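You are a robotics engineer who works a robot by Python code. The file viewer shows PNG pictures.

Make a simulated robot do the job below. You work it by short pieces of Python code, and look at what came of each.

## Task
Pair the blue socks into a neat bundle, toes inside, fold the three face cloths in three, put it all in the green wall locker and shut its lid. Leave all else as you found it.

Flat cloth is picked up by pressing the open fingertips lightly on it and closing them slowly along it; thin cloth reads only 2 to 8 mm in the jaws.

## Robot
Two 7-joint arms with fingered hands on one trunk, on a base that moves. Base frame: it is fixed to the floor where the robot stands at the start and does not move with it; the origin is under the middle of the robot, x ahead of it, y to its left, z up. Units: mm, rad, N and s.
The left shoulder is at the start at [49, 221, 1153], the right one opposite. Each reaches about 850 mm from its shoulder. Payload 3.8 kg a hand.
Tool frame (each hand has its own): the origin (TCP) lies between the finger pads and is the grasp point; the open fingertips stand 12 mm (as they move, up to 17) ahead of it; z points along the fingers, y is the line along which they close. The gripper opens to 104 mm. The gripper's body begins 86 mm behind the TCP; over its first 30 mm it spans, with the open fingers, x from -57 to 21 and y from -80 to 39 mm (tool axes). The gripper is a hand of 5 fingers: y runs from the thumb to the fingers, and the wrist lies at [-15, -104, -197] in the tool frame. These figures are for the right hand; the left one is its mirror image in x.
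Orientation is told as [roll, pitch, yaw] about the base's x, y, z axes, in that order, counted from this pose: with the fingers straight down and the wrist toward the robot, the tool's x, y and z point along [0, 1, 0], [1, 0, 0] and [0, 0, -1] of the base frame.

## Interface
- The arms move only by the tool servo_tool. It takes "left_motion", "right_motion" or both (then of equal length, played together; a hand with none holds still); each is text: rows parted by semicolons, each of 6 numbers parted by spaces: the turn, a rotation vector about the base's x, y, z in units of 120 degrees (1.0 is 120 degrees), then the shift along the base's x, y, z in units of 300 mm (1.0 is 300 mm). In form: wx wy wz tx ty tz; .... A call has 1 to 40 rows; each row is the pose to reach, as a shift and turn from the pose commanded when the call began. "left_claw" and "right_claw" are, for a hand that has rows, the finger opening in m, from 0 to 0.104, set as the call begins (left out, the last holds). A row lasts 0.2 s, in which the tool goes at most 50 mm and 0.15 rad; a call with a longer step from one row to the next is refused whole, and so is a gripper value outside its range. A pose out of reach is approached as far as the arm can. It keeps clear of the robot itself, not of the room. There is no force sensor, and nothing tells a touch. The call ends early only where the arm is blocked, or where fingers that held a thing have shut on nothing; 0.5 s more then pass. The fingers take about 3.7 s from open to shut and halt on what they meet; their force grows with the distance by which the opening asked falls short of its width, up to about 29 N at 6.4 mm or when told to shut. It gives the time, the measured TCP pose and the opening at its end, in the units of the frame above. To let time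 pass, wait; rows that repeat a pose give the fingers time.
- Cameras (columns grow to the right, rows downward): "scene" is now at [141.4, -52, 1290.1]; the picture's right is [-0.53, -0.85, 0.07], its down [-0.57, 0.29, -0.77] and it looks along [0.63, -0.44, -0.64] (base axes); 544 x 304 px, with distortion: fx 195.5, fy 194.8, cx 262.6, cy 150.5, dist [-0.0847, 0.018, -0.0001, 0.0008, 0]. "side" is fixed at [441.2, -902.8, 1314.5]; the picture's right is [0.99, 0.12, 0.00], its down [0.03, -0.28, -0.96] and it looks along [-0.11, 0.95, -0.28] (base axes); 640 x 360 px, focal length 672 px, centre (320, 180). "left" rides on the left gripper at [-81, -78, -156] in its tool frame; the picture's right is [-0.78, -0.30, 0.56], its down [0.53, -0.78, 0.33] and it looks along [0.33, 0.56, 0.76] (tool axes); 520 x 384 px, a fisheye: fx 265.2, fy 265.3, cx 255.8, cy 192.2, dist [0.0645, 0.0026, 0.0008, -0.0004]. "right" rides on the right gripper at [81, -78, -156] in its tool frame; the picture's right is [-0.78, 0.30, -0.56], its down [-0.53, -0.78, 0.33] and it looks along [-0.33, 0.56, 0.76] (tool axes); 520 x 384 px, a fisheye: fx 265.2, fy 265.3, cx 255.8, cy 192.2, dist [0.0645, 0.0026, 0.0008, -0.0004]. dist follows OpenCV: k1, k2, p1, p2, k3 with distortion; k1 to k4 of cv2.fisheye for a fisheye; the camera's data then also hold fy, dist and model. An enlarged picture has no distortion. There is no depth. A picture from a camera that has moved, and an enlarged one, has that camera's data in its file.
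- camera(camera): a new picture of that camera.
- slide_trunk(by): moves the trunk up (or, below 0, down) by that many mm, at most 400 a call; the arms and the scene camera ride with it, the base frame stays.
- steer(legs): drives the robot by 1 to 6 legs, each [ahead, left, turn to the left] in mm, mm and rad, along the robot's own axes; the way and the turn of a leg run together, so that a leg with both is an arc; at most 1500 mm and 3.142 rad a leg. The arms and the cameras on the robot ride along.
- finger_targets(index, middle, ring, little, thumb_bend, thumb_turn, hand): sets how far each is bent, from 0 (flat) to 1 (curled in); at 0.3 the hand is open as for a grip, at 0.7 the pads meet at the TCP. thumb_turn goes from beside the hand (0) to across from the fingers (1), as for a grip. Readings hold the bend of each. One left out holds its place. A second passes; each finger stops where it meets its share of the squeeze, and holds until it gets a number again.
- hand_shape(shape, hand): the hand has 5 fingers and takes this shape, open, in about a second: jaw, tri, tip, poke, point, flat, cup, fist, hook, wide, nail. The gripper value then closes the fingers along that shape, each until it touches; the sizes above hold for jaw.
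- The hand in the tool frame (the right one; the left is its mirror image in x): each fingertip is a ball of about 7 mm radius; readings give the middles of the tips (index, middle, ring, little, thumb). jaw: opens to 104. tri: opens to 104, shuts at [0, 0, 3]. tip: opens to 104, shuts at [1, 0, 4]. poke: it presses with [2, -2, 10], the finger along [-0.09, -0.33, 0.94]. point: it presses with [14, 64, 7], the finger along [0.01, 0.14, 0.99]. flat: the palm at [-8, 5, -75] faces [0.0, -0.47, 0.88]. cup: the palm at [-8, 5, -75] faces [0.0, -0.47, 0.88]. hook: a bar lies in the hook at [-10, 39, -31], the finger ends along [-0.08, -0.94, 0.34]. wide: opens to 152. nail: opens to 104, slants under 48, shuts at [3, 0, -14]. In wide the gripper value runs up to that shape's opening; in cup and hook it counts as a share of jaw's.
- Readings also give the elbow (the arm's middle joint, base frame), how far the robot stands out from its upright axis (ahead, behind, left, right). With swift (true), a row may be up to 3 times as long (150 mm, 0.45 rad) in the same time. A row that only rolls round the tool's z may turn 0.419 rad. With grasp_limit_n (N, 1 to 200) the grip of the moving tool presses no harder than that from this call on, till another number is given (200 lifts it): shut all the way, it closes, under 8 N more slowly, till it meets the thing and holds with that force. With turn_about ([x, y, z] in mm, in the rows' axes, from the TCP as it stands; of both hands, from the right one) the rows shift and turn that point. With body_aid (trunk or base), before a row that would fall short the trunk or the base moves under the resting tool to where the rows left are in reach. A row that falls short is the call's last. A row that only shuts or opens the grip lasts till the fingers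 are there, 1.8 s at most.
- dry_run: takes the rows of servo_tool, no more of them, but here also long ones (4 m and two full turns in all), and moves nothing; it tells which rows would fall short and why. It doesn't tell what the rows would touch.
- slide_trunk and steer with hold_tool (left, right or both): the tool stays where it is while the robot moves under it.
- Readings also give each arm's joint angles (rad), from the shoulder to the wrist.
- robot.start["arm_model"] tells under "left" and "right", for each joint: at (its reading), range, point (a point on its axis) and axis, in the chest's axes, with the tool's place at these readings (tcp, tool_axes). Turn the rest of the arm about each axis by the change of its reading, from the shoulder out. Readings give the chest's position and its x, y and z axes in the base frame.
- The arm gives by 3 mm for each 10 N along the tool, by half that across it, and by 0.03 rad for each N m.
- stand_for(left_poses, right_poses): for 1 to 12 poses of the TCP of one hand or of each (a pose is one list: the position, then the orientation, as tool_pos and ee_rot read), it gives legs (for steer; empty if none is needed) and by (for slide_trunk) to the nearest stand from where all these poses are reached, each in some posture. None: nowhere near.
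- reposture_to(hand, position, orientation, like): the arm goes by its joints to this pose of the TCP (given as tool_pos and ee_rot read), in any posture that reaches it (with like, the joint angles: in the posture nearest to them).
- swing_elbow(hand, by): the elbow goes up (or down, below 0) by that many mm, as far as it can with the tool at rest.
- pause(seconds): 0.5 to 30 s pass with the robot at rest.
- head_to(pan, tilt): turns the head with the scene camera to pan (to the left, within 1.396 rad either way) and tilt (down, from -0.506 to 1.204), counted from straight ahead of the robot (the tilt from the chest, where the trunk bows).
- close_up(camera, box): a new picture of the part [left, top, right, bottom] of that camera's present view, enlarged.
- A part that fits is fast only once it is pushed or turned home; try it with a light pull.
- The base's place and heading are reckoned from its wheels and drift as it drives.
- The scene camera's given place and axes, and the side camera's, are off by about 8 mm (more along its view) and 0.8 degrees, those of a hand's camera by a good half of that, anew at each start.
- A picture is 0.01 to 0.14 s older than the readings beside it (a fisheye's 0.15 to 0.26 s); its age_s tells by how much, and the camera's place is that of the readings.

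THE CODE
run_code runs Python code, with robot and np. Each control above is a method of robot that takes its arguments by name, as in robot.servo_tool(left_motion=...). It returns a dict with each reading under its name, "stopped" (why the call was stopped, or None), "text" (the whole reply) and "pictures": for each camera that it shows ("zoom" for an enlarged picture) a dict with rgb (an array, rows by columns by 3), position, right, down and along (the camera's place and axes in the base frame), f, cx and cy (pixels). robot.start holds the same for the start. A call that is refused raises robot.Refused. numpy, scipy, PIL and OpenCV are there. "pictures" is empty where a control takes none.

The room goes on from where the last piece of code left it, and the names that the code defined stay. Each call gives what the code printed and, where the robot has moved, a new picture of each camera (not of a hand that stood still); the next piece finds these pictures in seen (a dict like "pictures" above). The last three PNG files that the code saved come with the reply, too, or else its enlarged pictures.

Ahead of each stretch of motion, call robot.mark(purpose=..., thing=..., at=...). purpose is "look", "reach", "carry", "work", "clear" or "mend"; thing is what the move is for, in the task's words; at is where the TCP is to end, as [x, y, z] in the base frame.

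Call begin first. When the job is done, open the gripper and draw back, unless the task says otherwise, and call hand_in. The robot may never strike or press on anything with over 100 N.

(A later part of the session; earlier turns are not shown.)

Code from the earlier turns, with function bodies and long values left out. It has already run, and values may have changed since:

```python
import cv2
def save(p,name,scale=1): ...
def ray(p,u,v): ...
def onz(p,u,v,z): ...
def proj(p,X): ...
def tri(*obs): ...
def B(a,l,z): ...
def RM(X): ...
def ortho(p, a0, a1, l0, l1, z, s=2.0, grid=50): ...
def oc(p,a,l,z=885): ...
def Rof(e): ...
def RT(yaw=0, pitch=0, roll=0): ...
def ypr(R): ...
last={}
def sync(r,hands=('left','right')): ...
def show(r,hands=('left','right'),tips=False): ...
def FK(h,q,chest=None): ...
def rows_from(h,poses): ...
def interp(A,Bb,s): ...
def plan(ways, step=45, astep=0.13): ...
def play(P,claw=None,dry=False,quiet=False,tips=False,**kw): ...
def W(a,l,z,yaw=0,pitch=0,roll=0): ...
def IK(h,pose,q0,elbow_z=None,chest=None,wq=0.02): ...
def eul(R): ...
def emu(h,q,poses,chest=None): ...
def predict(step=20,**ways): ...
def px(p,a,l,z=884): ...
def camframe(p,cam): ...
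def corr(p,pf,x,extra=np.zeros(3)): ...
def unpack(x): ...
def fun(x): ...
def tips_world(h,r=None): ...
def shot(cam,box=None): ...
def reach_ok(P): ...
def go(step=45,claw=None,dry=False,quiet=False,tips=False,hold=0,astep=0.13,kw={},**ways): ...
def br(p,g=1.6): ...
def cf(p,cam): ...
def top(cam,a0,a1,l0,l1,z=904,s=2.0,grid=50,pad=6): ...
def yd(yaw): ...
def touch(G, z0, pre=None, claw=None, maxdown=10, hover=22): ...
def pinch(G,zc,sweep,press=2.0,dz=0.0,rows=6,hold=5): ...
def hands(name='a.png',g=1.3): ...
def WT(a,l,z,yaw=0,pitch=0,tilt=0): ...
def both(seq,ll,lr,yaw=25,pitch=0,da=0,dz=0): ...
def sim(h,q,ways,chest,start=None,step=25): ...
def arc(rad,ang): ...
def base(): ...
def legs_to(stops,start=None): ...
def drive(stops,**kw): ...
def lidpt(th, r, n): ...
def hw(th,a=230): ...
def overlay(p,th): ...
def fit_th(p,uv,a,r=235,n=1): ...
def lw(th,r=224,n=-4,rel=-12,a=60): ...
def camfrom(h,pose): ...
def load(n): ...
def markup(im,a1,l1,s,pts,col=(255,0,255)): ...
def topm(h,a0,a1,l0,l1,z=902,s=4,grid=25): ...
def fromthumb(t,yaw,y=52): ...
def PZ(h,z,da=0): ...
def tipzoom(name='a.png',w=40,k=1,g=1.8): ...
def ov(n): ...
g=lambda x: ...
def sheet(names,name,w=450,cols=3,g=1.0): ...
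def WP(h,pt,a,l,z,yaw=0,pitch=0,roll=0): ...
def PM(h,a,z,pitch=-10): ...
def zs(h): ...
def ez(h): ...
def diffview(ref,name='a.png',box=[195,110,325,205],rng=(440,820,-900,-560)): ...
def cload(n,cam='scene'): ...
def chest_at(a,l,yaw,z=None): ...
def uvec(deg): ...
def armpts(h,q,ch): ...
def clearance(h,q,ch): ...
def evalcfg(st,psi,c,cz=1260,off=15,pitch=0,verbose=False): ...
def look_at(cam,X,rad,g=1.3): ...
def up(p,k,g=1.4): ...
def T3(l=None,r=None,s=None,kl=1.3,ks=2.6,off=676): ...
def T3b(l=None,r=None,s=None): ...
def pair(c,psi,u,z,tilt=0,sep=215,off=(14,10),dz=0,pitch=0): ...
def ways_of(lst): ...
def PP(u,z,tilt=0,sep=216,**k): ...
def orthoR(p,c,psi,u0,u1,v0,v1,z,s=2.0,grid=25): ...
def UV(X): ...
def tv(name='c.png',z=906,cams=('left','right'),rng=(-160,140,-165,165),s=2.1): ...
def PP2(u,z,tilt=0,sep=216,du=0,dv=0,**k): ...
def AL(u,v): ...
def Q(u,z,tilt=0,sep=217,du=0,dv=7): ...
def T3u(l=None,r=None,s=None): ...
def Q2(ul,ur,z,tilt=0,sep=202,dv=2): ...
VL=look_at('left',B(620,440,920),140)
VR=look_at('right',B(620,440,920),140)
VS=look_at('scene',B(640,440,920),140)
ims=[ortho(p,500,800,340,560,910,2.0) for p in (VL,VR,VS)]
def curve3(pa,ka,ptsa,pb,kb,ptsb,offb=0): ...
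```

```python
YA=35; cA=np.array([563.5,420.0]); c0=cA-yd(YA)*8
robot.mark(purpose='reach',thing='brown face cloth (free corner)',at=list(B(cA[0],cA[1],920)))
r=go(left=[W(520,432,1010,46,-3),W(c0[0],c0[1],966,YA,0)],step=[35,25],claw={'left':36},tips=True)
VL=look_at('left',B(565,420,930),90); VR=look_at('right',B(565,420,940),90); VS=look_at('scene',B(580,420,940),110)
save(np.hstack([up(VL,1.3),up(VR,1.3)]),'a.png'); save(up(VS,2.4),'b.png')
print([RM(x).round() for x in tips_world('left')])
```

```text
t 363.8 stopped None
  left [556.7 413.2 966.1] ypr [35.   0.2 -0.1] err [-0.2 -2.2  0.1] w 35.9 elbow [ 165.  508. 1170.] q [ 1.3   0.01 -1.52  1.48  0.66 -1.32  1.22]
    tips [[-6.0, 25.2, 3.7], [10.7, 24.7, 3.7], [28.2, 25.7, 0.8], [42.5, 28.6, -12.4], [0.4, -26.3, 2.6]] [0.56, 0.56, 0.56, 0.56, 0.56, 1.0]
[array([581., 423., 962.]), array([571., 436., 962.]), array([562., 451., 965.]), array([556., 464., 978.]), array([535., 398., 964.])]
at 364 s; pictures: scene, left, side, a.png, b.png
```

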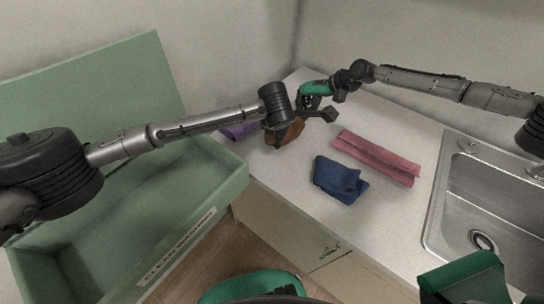

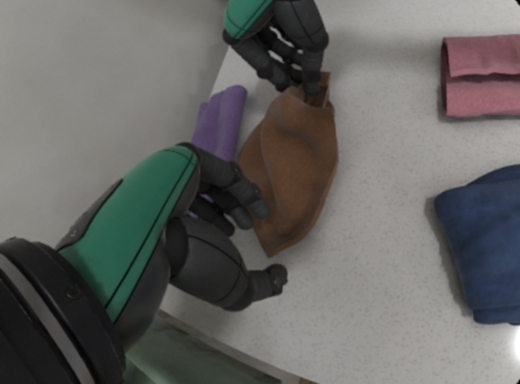

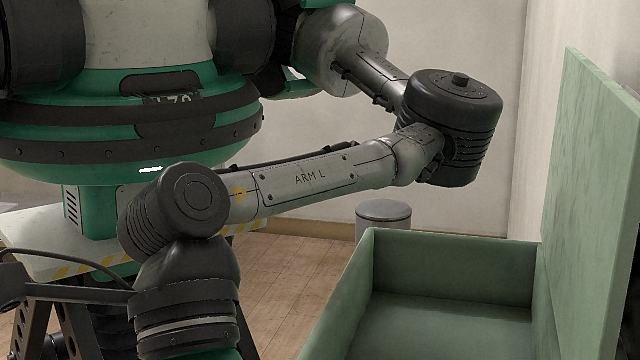

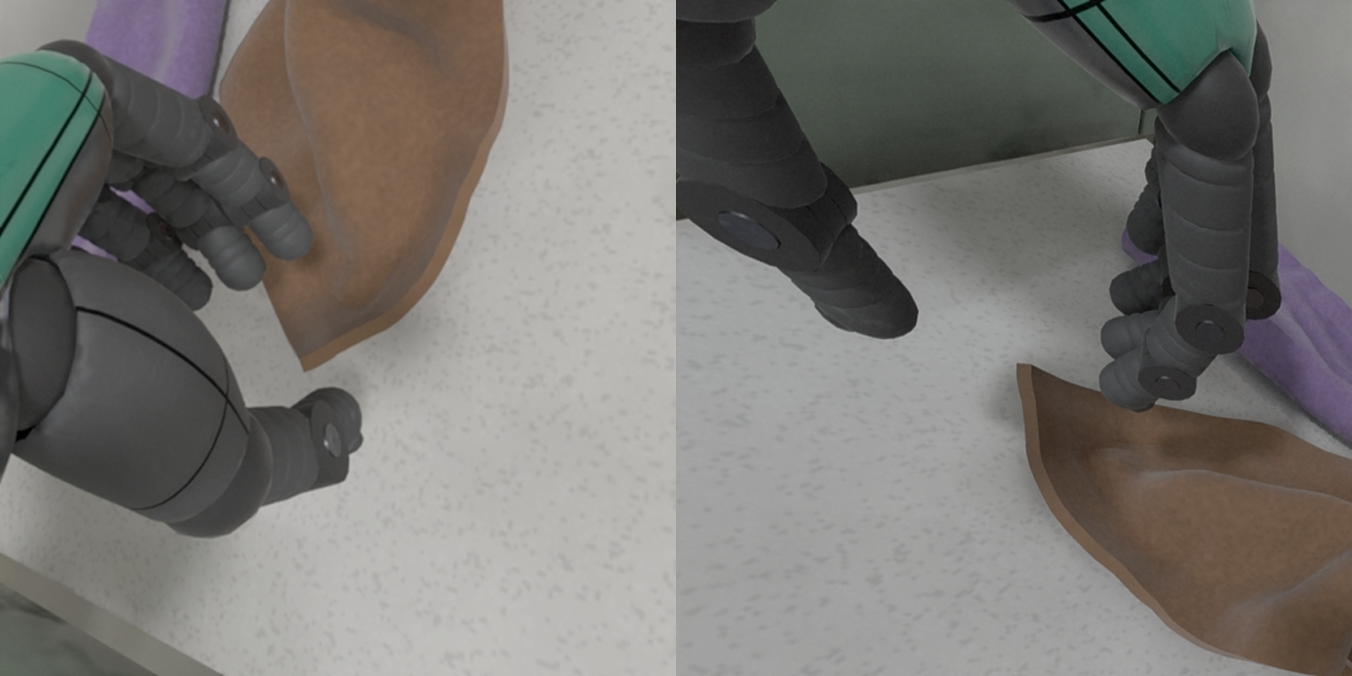

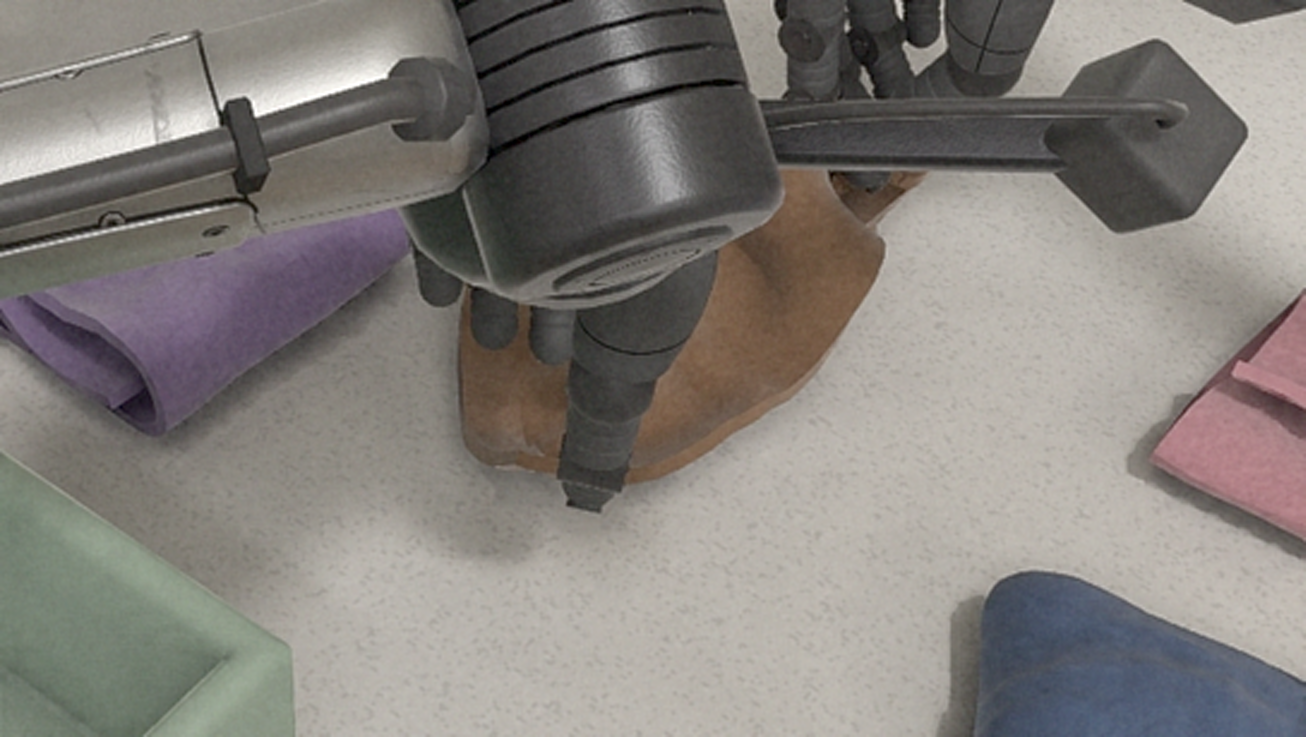

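```python
print('tip',T3b((303,368),(1022,366),(497,462)), T3b((303,368),(1022,366)))
print('index',T3b((290,240),(1125,385)),'thumb',T3b((338,410),(893,312)))
print('ridge start',T3b((348,290),(1110,465)))
```

```text
tip (array([542.5, 426.4, 932. ]), [4.3, 2.8, 3.5]) (array([545.9, 418.2, 942. ]), [0.4, 0.4])
index (array([577. , 416.7, 965.1]), [1.7, 1.7]) thumb (array([537. , 393.1, 966.3]), [1.9, 1.9])
ridge start (array([573.8, 423.1, 914.8]), [0.6, 0.6])
at 364 s; pictures: none, as the robot has not moved
```

```python
c1=c0+np.array([-0.5,2.0])
r=go(left=[W(c1[0],c1[1],935,YA,0),W(c1[0],c1[1],922.5,YA,0)],step=[18,7],quiet=True)
show(r,['left'],True)
G={'left':(c1[0],c1[1],YA,0)}
r=pinch(G,{'left':922.5},9,press=0,dz=-2,rows=5,hold=4)
VL=look_at('left',B(565,420,930),90); VR=look_at('right',B(575,420,930),90)
save(np.hstack([up(VL,1.3),up(VR,1.3)]),'a.png')
```

```text
t 365.0 stopped None
  left [556.5 415.8 923.3] ypr [35.1 -0.1 -0.2] err [ 0.  -1.6  0.8] w 36.3 elbow [ 163.  502. 1154.] q [ 1.25  0.01 -1.59  1.42  0.6  -1.24  1.24]
    tips [[-6.0, 25.2, 3.7], [10.7, 24.7, 3.7], [28.2, 25.7, 0.8], [42.5, 28.6, -12.4], [0.4, -26.3, 2.6]] [0.56, 0.57, 0.56, 0.56, 0.56, 1.0]
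t 367.3 stopped None
  left [563.9 420.7 922.7] ypr [35.1 -0.1 -0.3] err [ 0.1 -1.9  2.2] w 0.0 elbow [ 167.  500. 1154.] q [ 1.25 -0.01 -1.58  1.38  0.61 -1.22  1.22]
    tips [[-7.0, 4.1, 3.8], [12.2, 4.1, 4.3], [27.8, -1.0, 1.1], [42.8, 1.1, -11.9], [-1.1, -10.5, 3.8]] [0.69, 0.71, 0.72, 0.72, 0.7, 1.0]
at 367 s; pictures: scene, left, side, a.png
```

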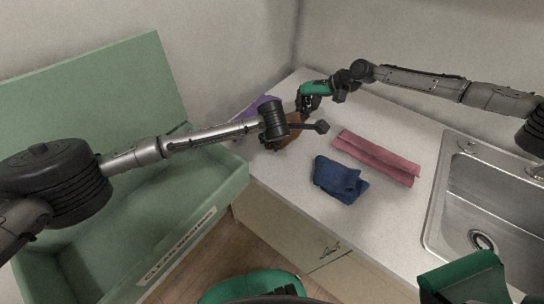

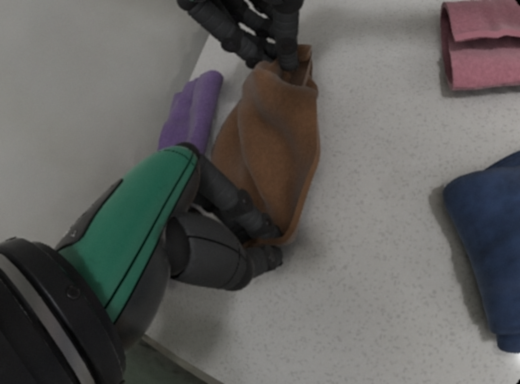

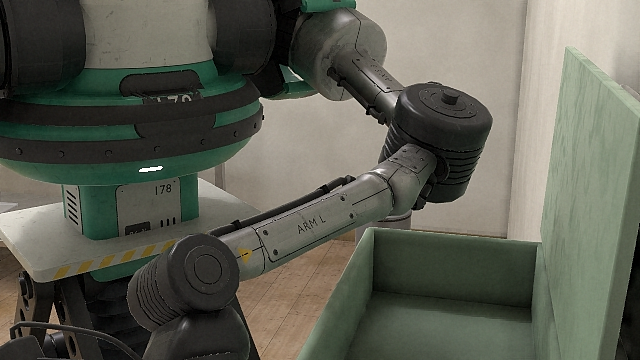

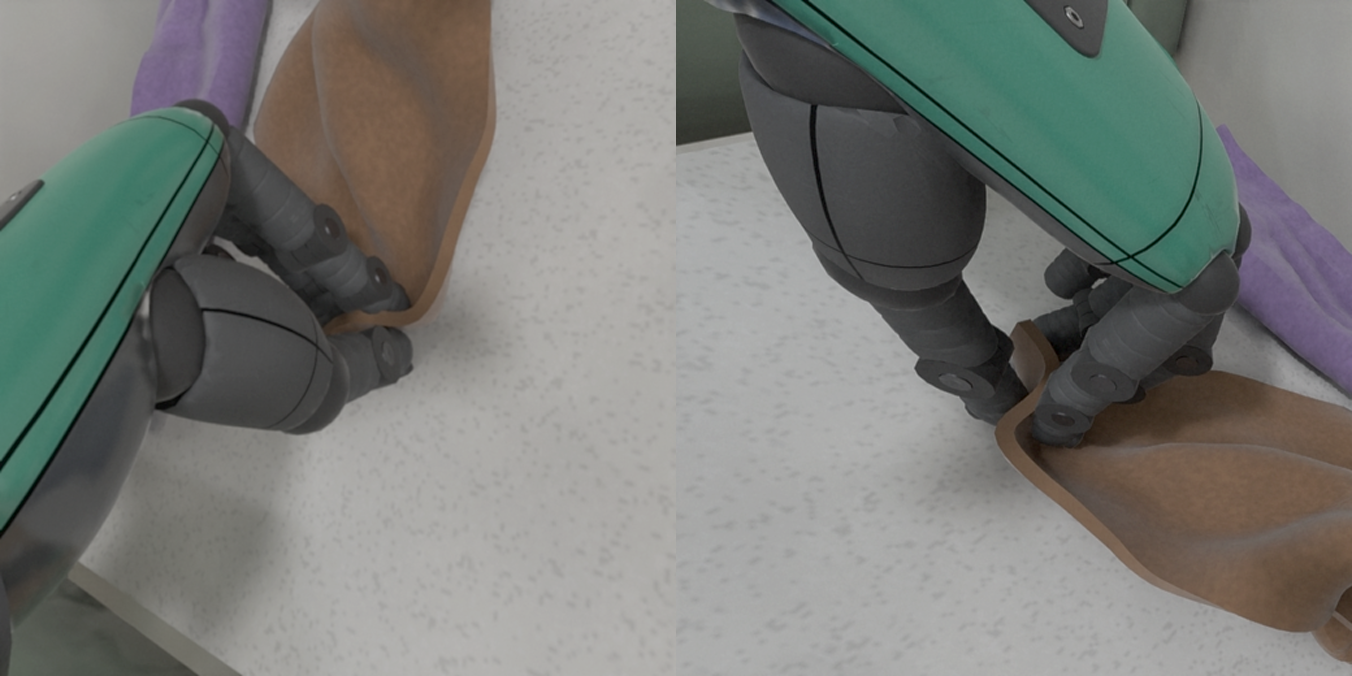

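```python
robot.mark(purpose='clear',thing='brown face cloth',at=list(B(735,410,1010)))
r=go(right=[W(712,417,957,94,-6),W(714,417,968,94,-6),W(722,414,990,94,-5),W(738,408,1015,94,-3)],step=[1,4,11,16],claw={'right':52},tips=True)
VL=look_at('left',B(690,430,920),140); VR=look_at('right',B(690,430,920),140); VS=look_at('scene',B(690,430,920),130)
save(np.hstack([up(VL,1.3),up(VR,1.3)]),'a.png'); save(up(VS,2.4),'b.png')
```

```text
t 370.8 stopped None
  right [ 737.8  407.  1015. ] ypr [94. -3.  0.] err [-0.2 -1.   0. ] w 52.2 elbow [ 6.200e+02 -1.000e+00  1.252e+03] q [ 1.59  1.14 -1.69  1.44  1.95 -0.82 -0.59]
    tips [[5.9, 33.3, 2.9], [-11.3, 32.7, 3.8], [-28.4, 34.6, 0.3], [-43.1, 35.5, -12.1], [-0.3, -33.9, 3.1]] [0.5, 0.5, 0.5, 0.5, 0.5, 1.0]
at 371 s; pictures: scene, right, side, a.png, b.png
```

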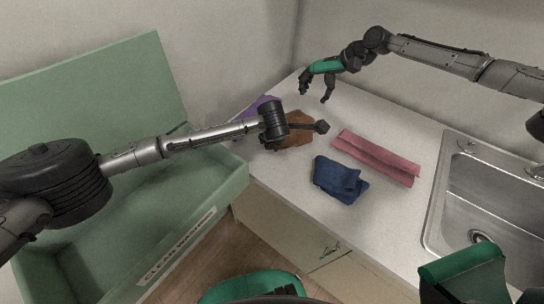

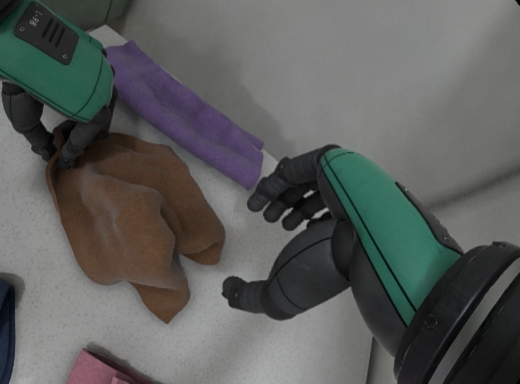

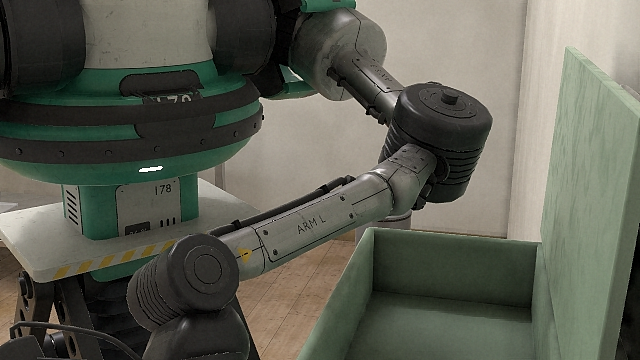

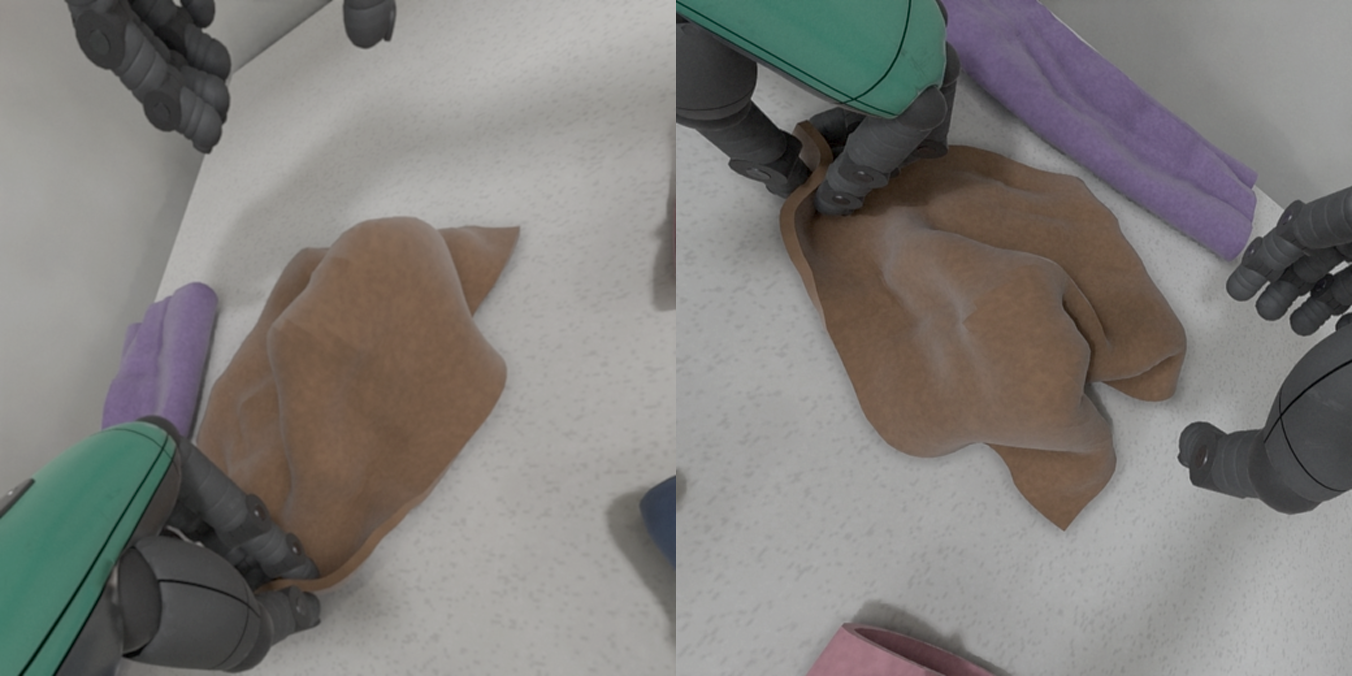

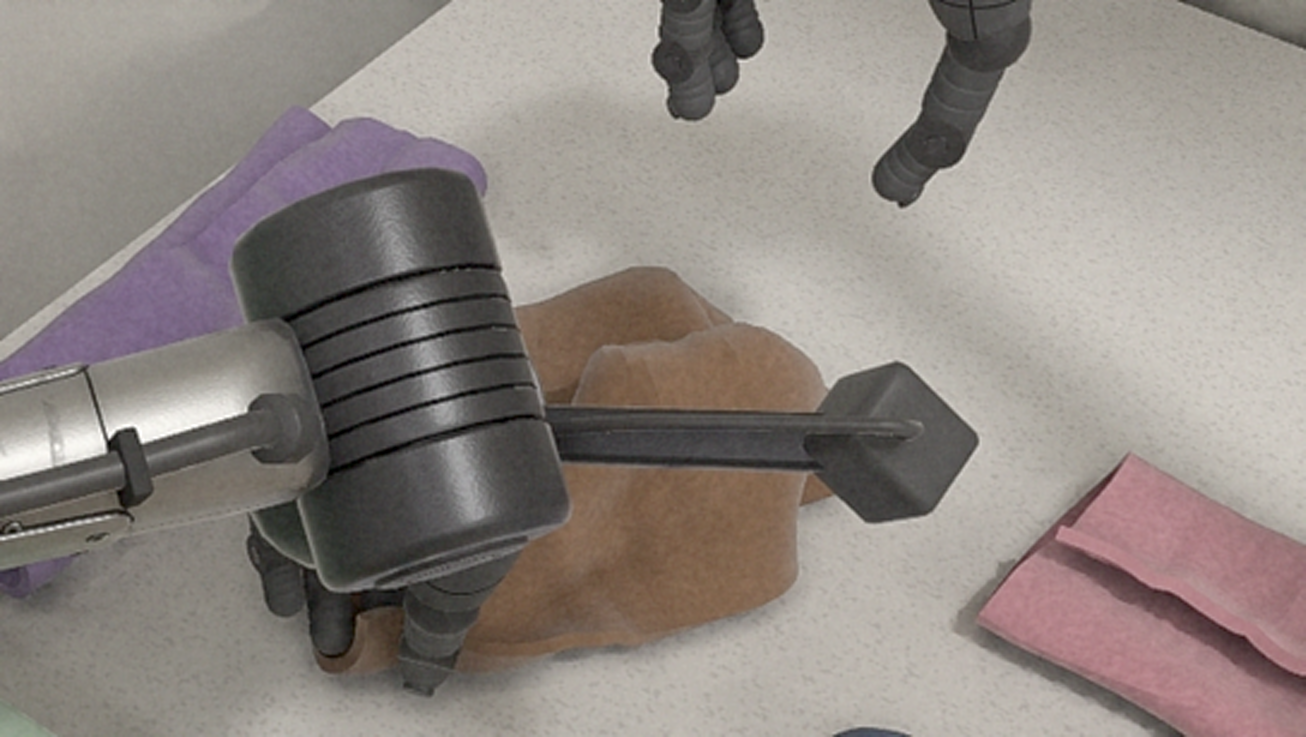

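```python
print('C',T3b((520,228),(1065,528)))
print('bulge',T3b((505,375),(925,456)),'notch',T3b((472,318),(990,443)))
print('C other edge',T3b((443,229),(1113,470)))
print('hump',T3b((280,325),(985,290)),T3b((390,220),(1095,420)))
ims=[ortho(p,520,820,320,540,907,2.2) for p in (VL,VR)]
save(br({'rgb':np.hstack(ims)},1.3),'a.png')
z=look_at('right',B(740,385,915),70); save(up(z,1.8),'b.png')
```

```text
C (array([741.2, 341.4, 903.4]), [2.2, 2.2])
bulge (array([670. , 343.8, 894.2]), [2.8, 2.8]) notch (array([688.9, 356.4, 911.9]), [1.6, 1.6])
C other edge (array([747. , 373.2, 911.4]), [3.4, 3.4])
hump (array([646.6, 394.9, 978.8]), [7.7, 7.7]) (array([716.5, 380.2, 949.2]), [4.5, 4.5])
at 371 s; pictures: a.png, b.png
```

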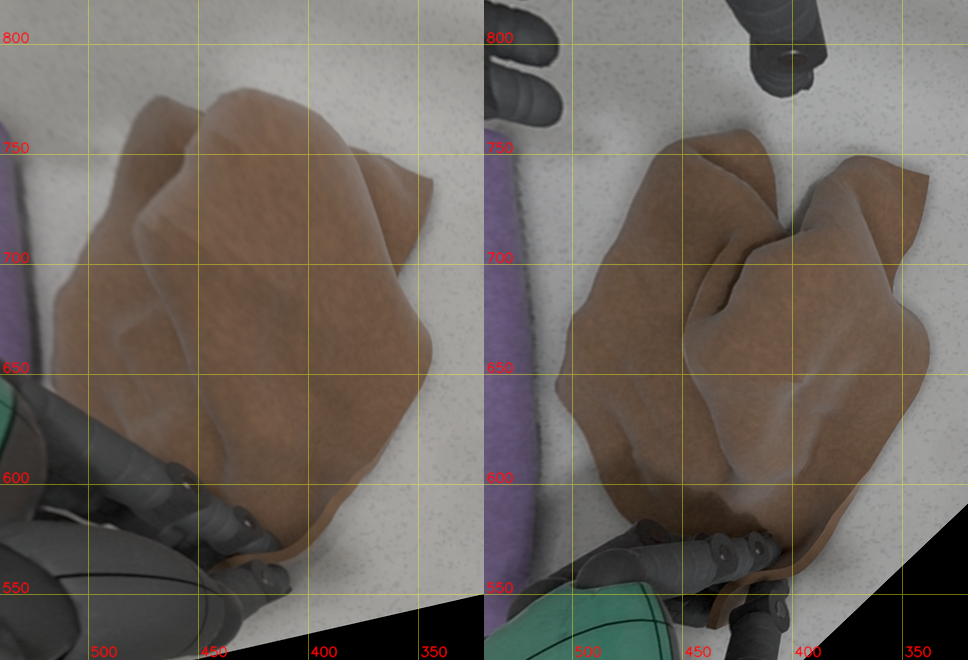

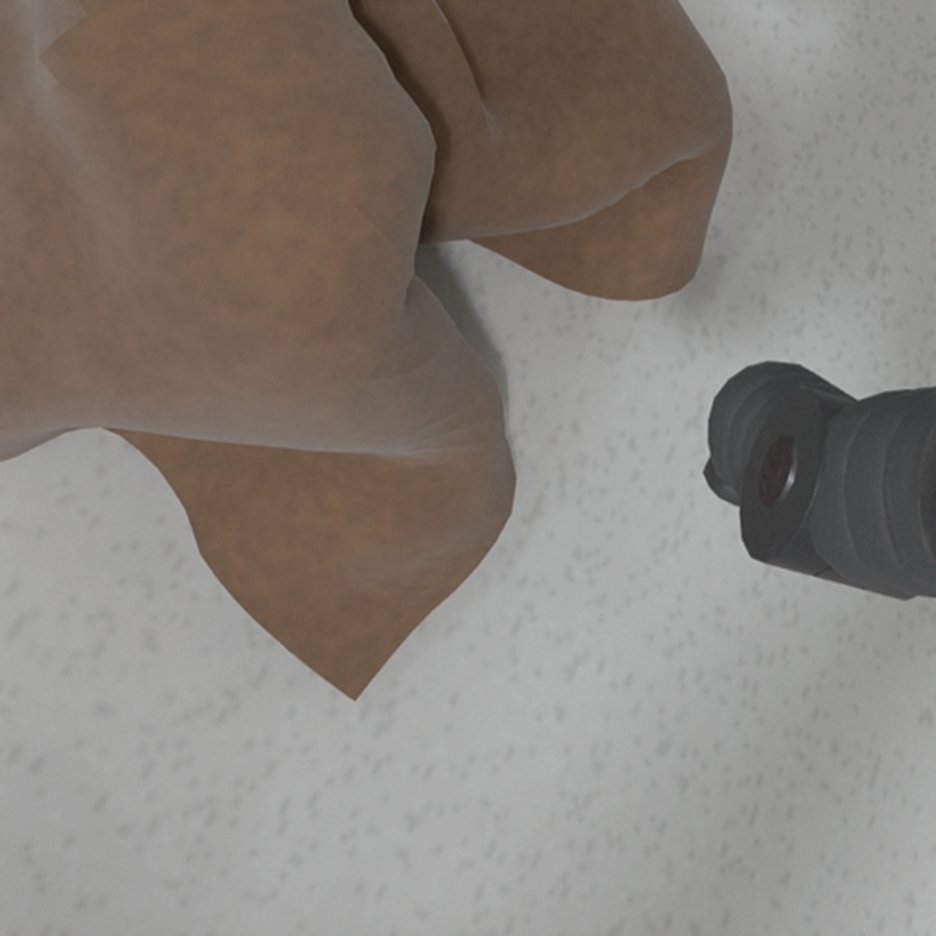

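```python
robot.mark(purpose='work',thing='brown face cloth (lift by one corner)',at=list(B(535,410,1020)))
r=go(left=[W(562,420,940,36,0),W(550,416,980,44,0),W(535,410,1020,52,0)],step=[10,18,18],tips=True)
VL=look_at('left',B(660,400,930),150); VR=look_at('right',B(660,400,930),150); VS=look_at('scene',B(660,400,930),140)
save(np.hstack([up(VL,1.3),up(VR,1.3)]),'a.png'); save(up(VS,2.4),'b.png')
```

```text
t 372.9 stopped None
  left [ 534.4  408.2 1020.9] ypr [51.9 -0.2 -0.2] err [-0.6 -1.8  0.9] w 0.0 elbow [ 176.  505. 1187.] q [ 1.36 -0.02 -1.45  1.56  0.66 -1.64  1.48]
    tips [[-5.9, 4.3, 4.8], [9.4, 4.4, 3.5], [27.8, -1.0, 1.1], [42.8, 1.1, -11.9], [-0.9, -8.8, 4.3]] [0.68, 0.71, 0.72, 0.72, 0.7, 1.0]
at 373 s; pictures: scene, left, side, a.png, b.png
```

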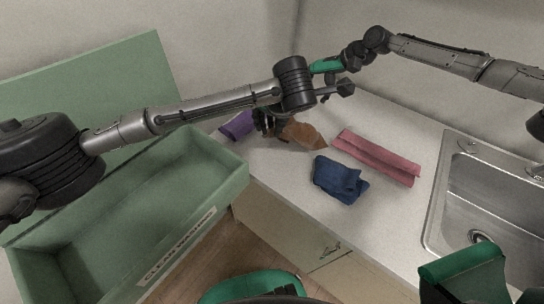

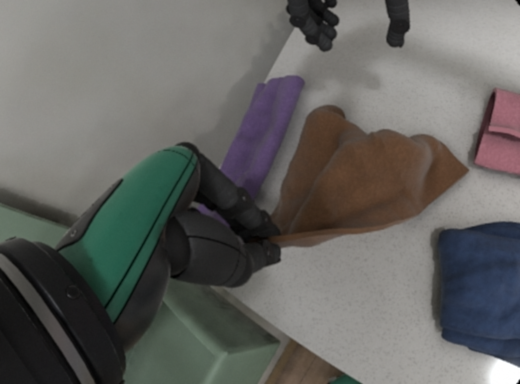

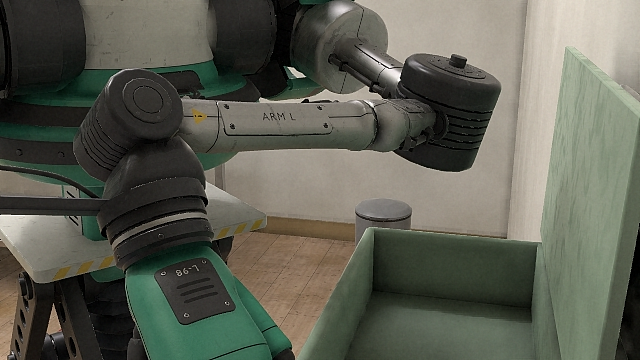

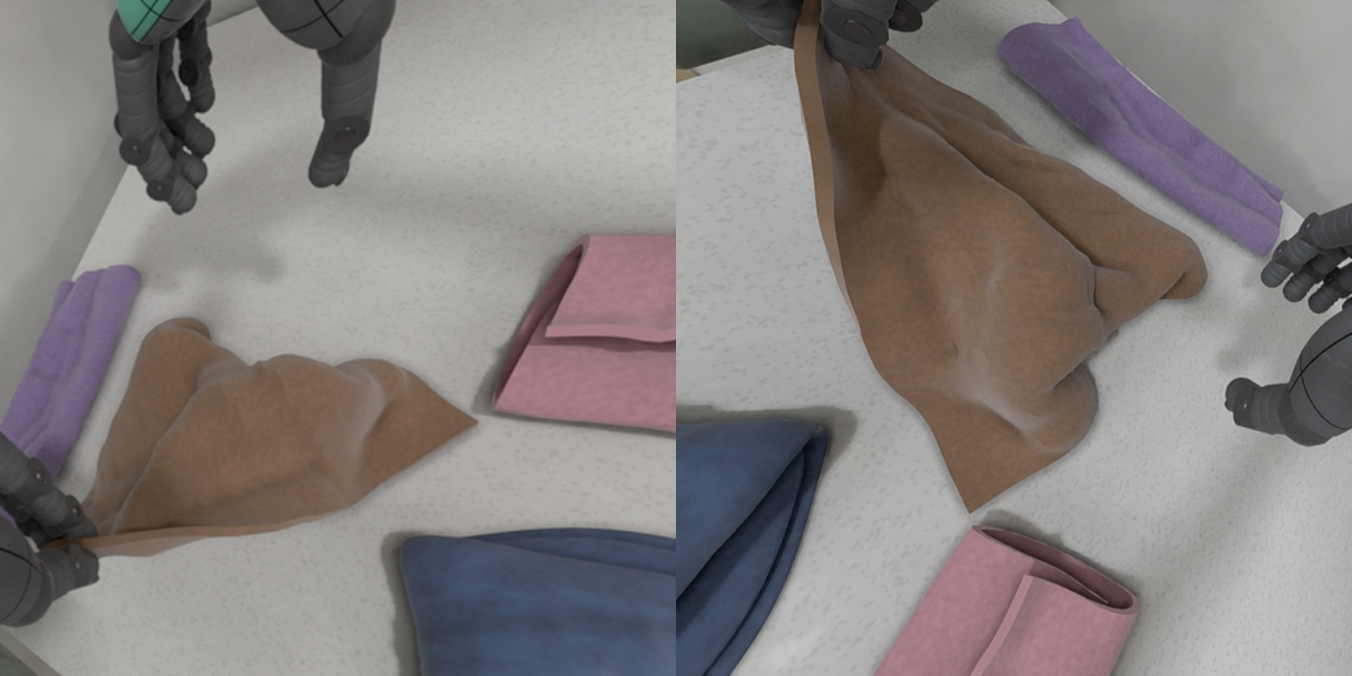

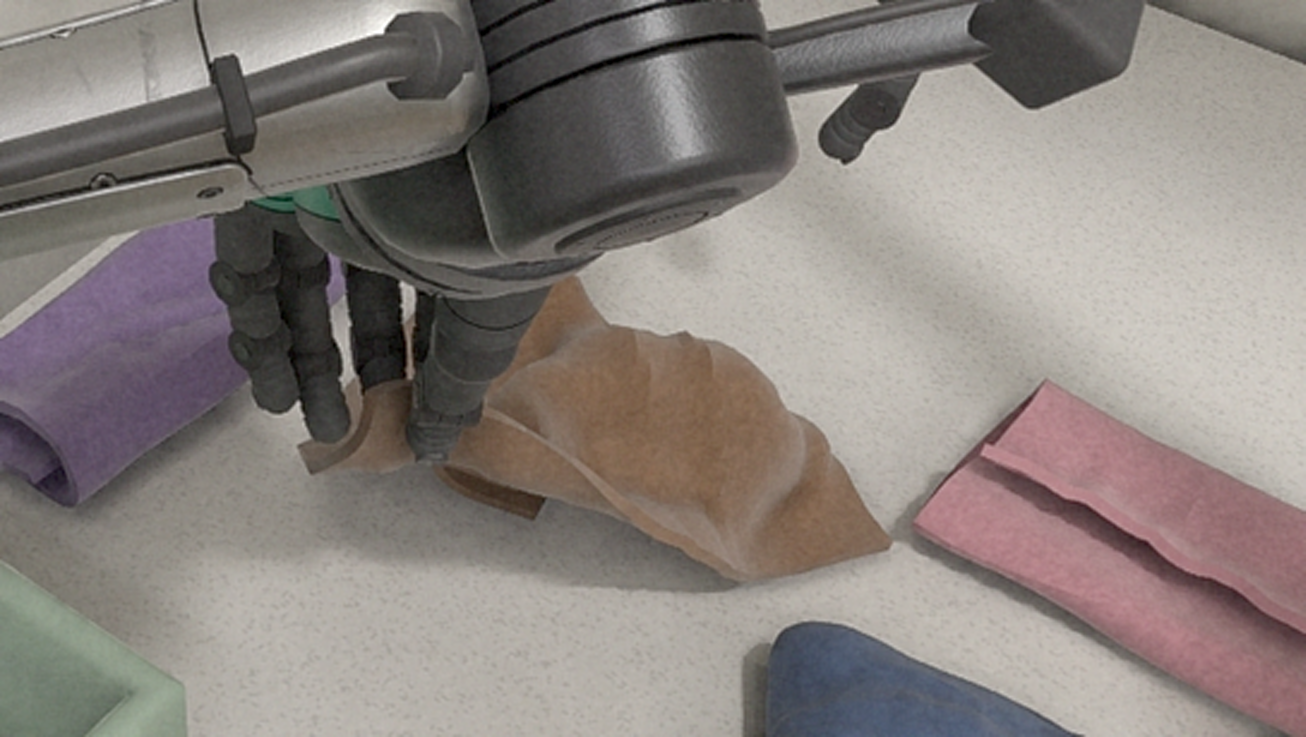

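```python
print('C',T3b((478,423),(970,513),(891,546)))
print('edge bend',T3b((357,501),(918,410),(748,580)))
print('other edge',T3b((412,372),(1065,455),(830,450)))
print('pink corner',T3b((493,409),(975,526),(915,525)),'sock',T3b((403,545),(822,428),(790,628)))
VL2=look_at('left',B(670,335,910),90); VR2=look_at('right',B(670,335,910),90)
ims=[ortho(p,590,760,260,420,907,3.2,25) for p in (VL2,VR2)]
save(br({'rgb':np.hstack(ims)},1.3),'a.png')
```

```text
C (array([676.1, 289.9, 905.5]), [2.5, 2.8, 0.3])
edge bend (array([624. , 321. , 908.7]), [6.9, 6.4, 1.8])
other edge (array([698.4, 325.7, 910.3]), [1.8, 2.4, 2.5])
pink corner (array([680.8, 286.8, 914.8]), [2.8, 2.3, 0.5]) sock (array([605. , 298.7, 920.6]), [4.1, 2.4, 1.8])
at 373 s; pictures: a.png
```

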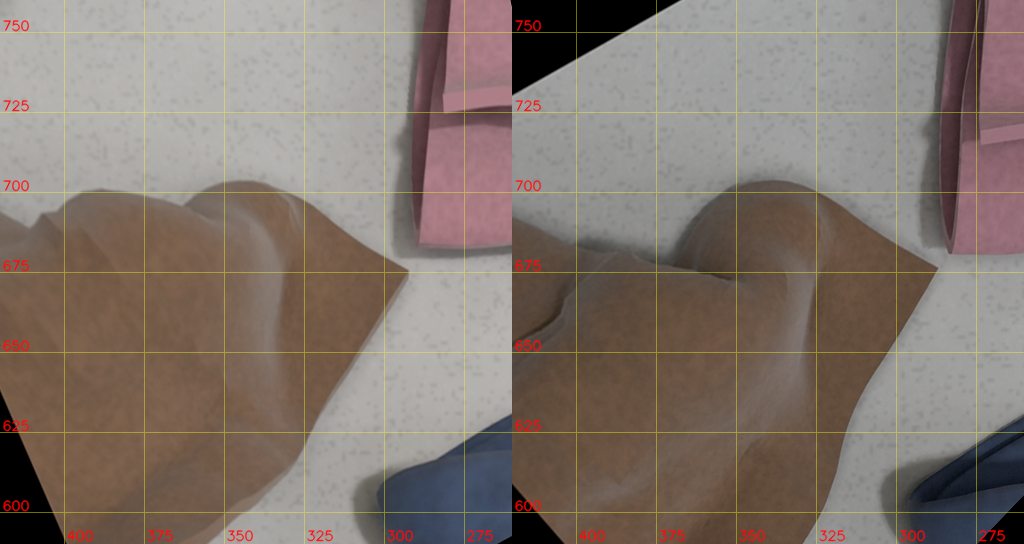

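```python
YC=66; tC=np.array([655.0,291.0]); cC=tC+yd(YC)*28.5
predict(right=[W(700,350,985,80,-2),W(cC[0],cC[1],945,YC,-1.5),W(cC[0],cC[1],921,YC,-1.5)])
robot.mark(purpose='reach',thing='brown face cloth (second corner)',at=list(B(cC[0],cC[1],921)))
r=go(right=[W(700,345,992,80,-2),W(cC[0]+2,cC[1],956,YC,-1.5)],step=[30,22],claw={'right':42},tips=True)
VL=look_at('left',B(670,320,920),90); VR=look_at('right',B(670,320,920),90)
save(np.hstack([up(VL,1.3),up(VR,1.3)]),'a.png')
ims=[]
for p in (VL,VR):
    im=ortho(p,590,760,260,420,907,3.2,25)
    for X in tips_world('right'):
        a_,l_,_=RM(X); cv2.circle(im,(int((420-l_)*3.2),int((760-a_)*3.2)),22,(0,255,255),1)
    ims.append(im)
save(br({'rgb':np.hstack(ims)},1.3),'b.png')
```

```text
right end q [ 1.52  1.45 -1.91  2.02  0.94 -0.6   0.66] elbow [ 595.  -90. 1243.] min z 1243.0 l range -98.0 -20.0 max q2 1.48 q6 -0.76 q4 2.05
t 375.5 stopped None
  right [668.2 316.5 956.6] ypr [66.2 -1.4  0.3] err [-0.4 -0.5  0.6] w 41.4 elbow [ 589. -102. 1247.] q [ 1.53  1.5  -1.81  2.06  1.06 -0.68  0.56]
    tips [[6.7, 28.2, 3.5], [-11.7, 27.4, 4.3], [-27.3, 27.9, 0.2], [-43.4, 30.5, -11.8], [-0.5, -29.0, 3.0]] [0.54, 0.54, 0.54, 0.54, 0.54, 1.0]
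at 376 s; pictures: scene, right, side, a.png, b.png
```

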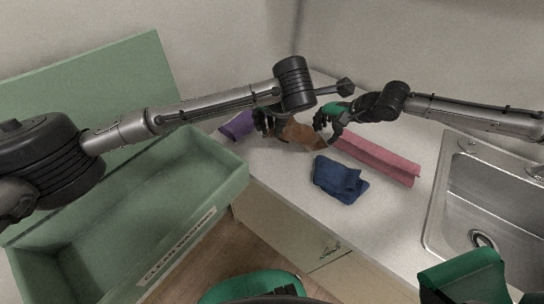

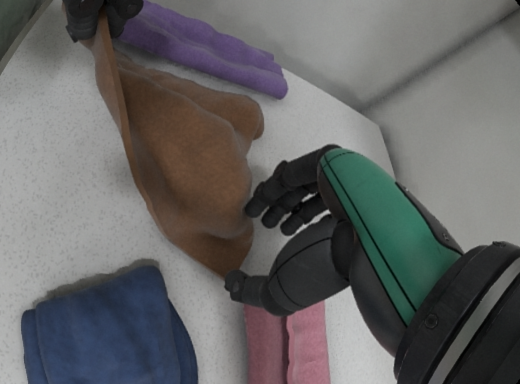

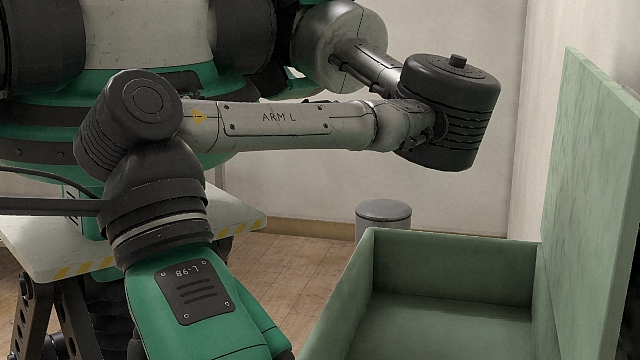

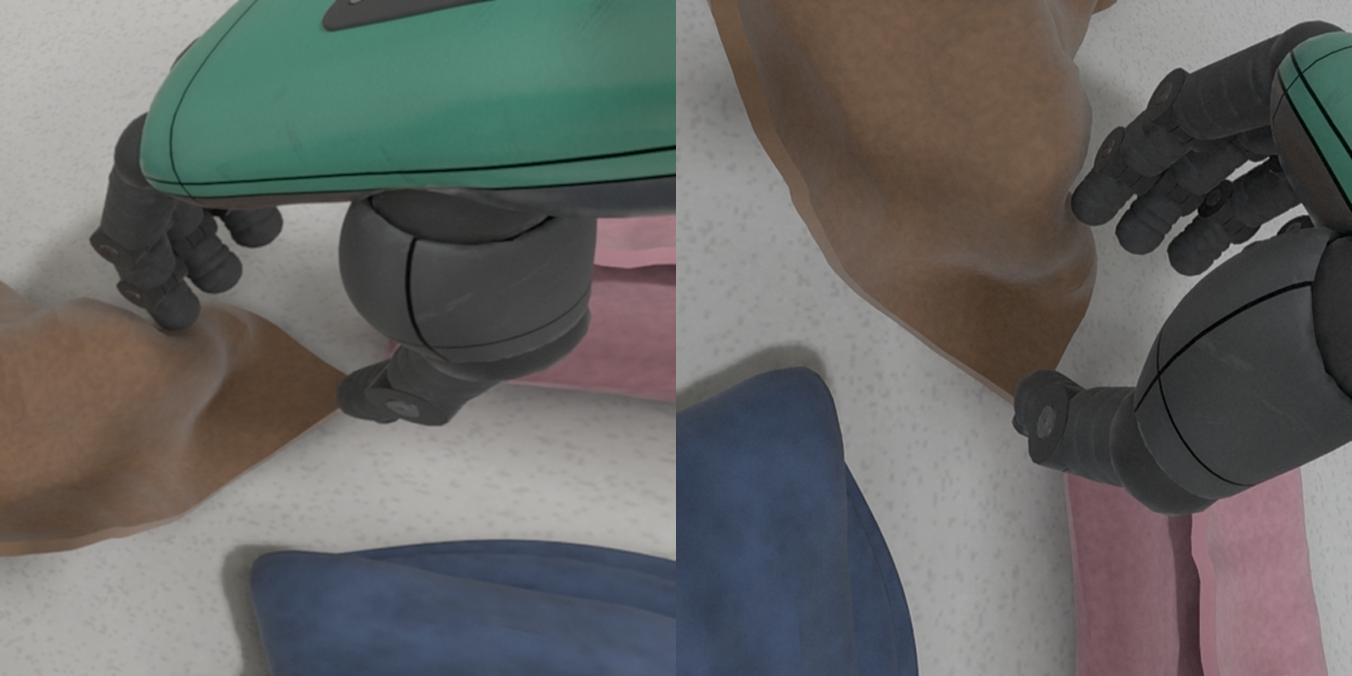

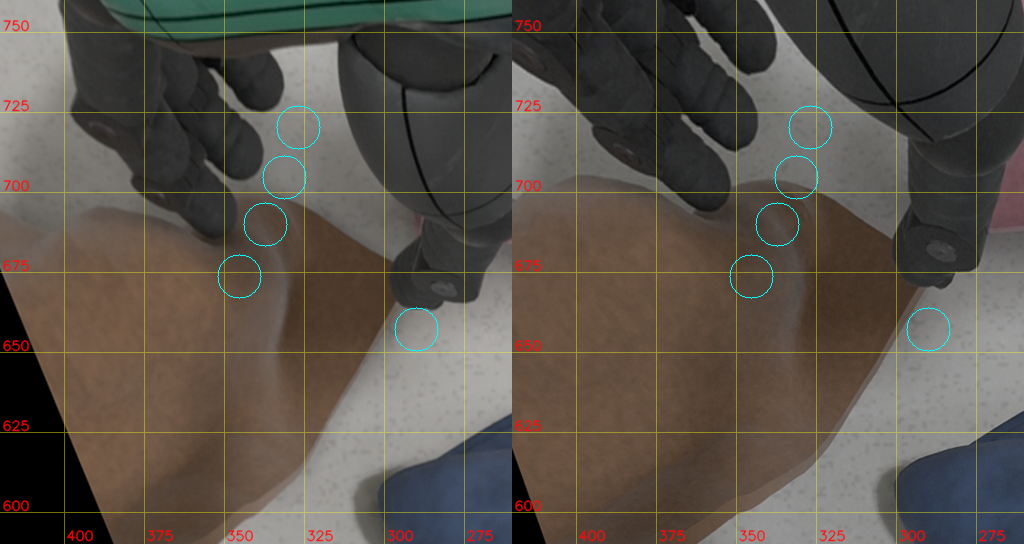

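```python
cC2=cC-yd(YC)*5+np.array([1,0])
r=go(right=[W(cC2[0],cC2[1],940,YC,-1.5),W(cC2[0],cC2[1],926,YC,-1.5),W(cC2[0],cC2[1],919,YC,-1.5)],step=[16,9,4],tips=True)
VL=look_at('left',B(670,320,920),80); VR=look_at('right',B(670,320,920),80)
save(np.hstack([up(VL,1.3),up(VR,1.3)]),'a.png')
```

```text
t 377.3 stopped None
  right [665.5 312.2 921.5] ypr [66.2 -1.7  0.2] err [-0.  -0.3  2.5] w 41.4 elbow [ 591.  -96. 1241.] q [ 1.45  1.48 -1.84  2.03  0.95 -0.59  0.64]
    tips [[6.2, 27.2, 4.3], [-10.9, 27.7, 4.1], [-27.3, 27.9, 0.2], [-43.4, 30.5, -11.8], [-0.5, -29.0, 3.0]] [0.55, 0.55, 0.54, 0.54, 0.54, 1.0]
at 377 s; pictures: scene, right, side, a.png
```

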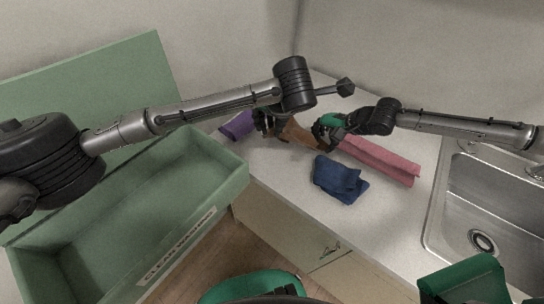

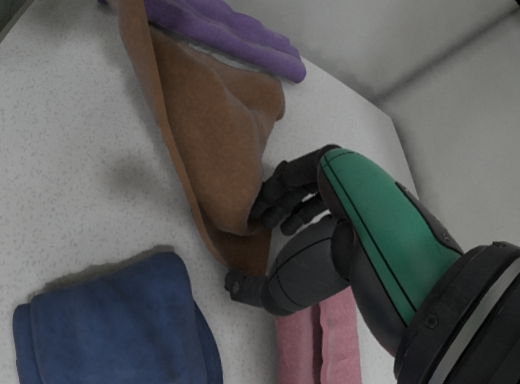

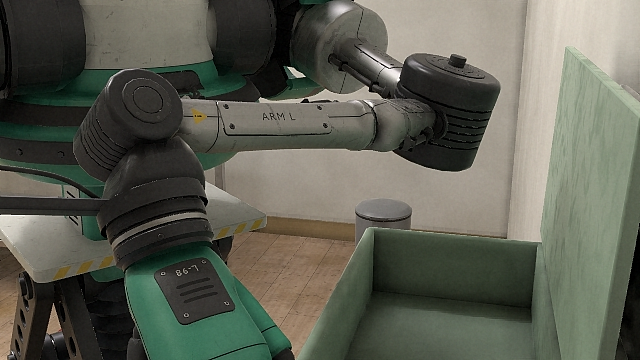

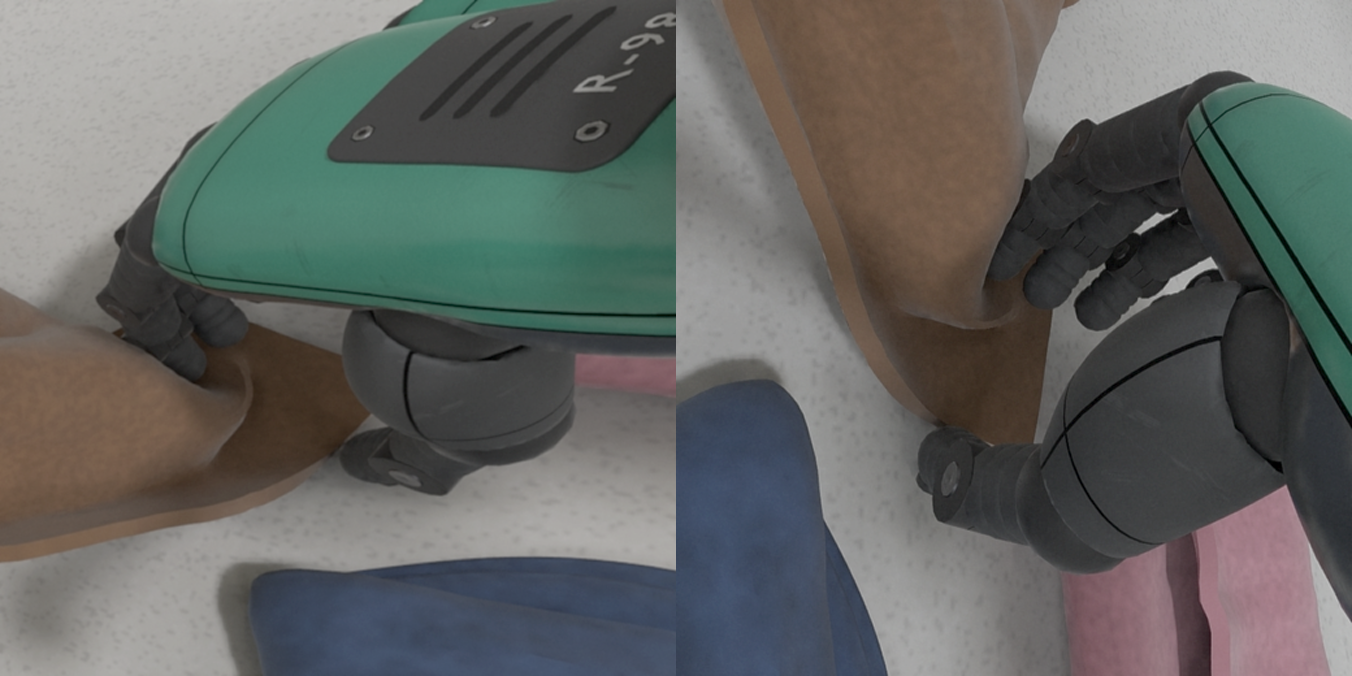

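```python
G={'right':(cC2[0],cC2[1],YC,-1.5)}
r=pinch(G,{'right':921.3},10,press=2.2,rows=6,hold=5)
VL=look_at('left',B(670,320,920),80); VR=look_at('right',B(670,320,920),80)
save(np.hstack([up(VL,1.3),up(VR,1.3)]),'a.png')
```

```text
t 379.9 stopped None
  right [669.1 321.3 922.8] ypr [66.2 -1.8  0.2] err [-0.5 -0.3  3.7] w 0.0 elbow [ 595.  -88. 1240.] q [ 1.45  1.44 -1.83  2.    0.96 -0.6   0.63]
    tips [[7.2, 6.8, 5.1], [-12.2, 5.0, 4.3], [-27.9, 0.5, 0.0], [-42.2, 0.7, -11.6], [0.5, -10.9, 2.9]] [0.68, 0.71, 0.72, 0.72, 0.68, 1.0]
at 380 s; pictures: scene, right, side, a.png
```

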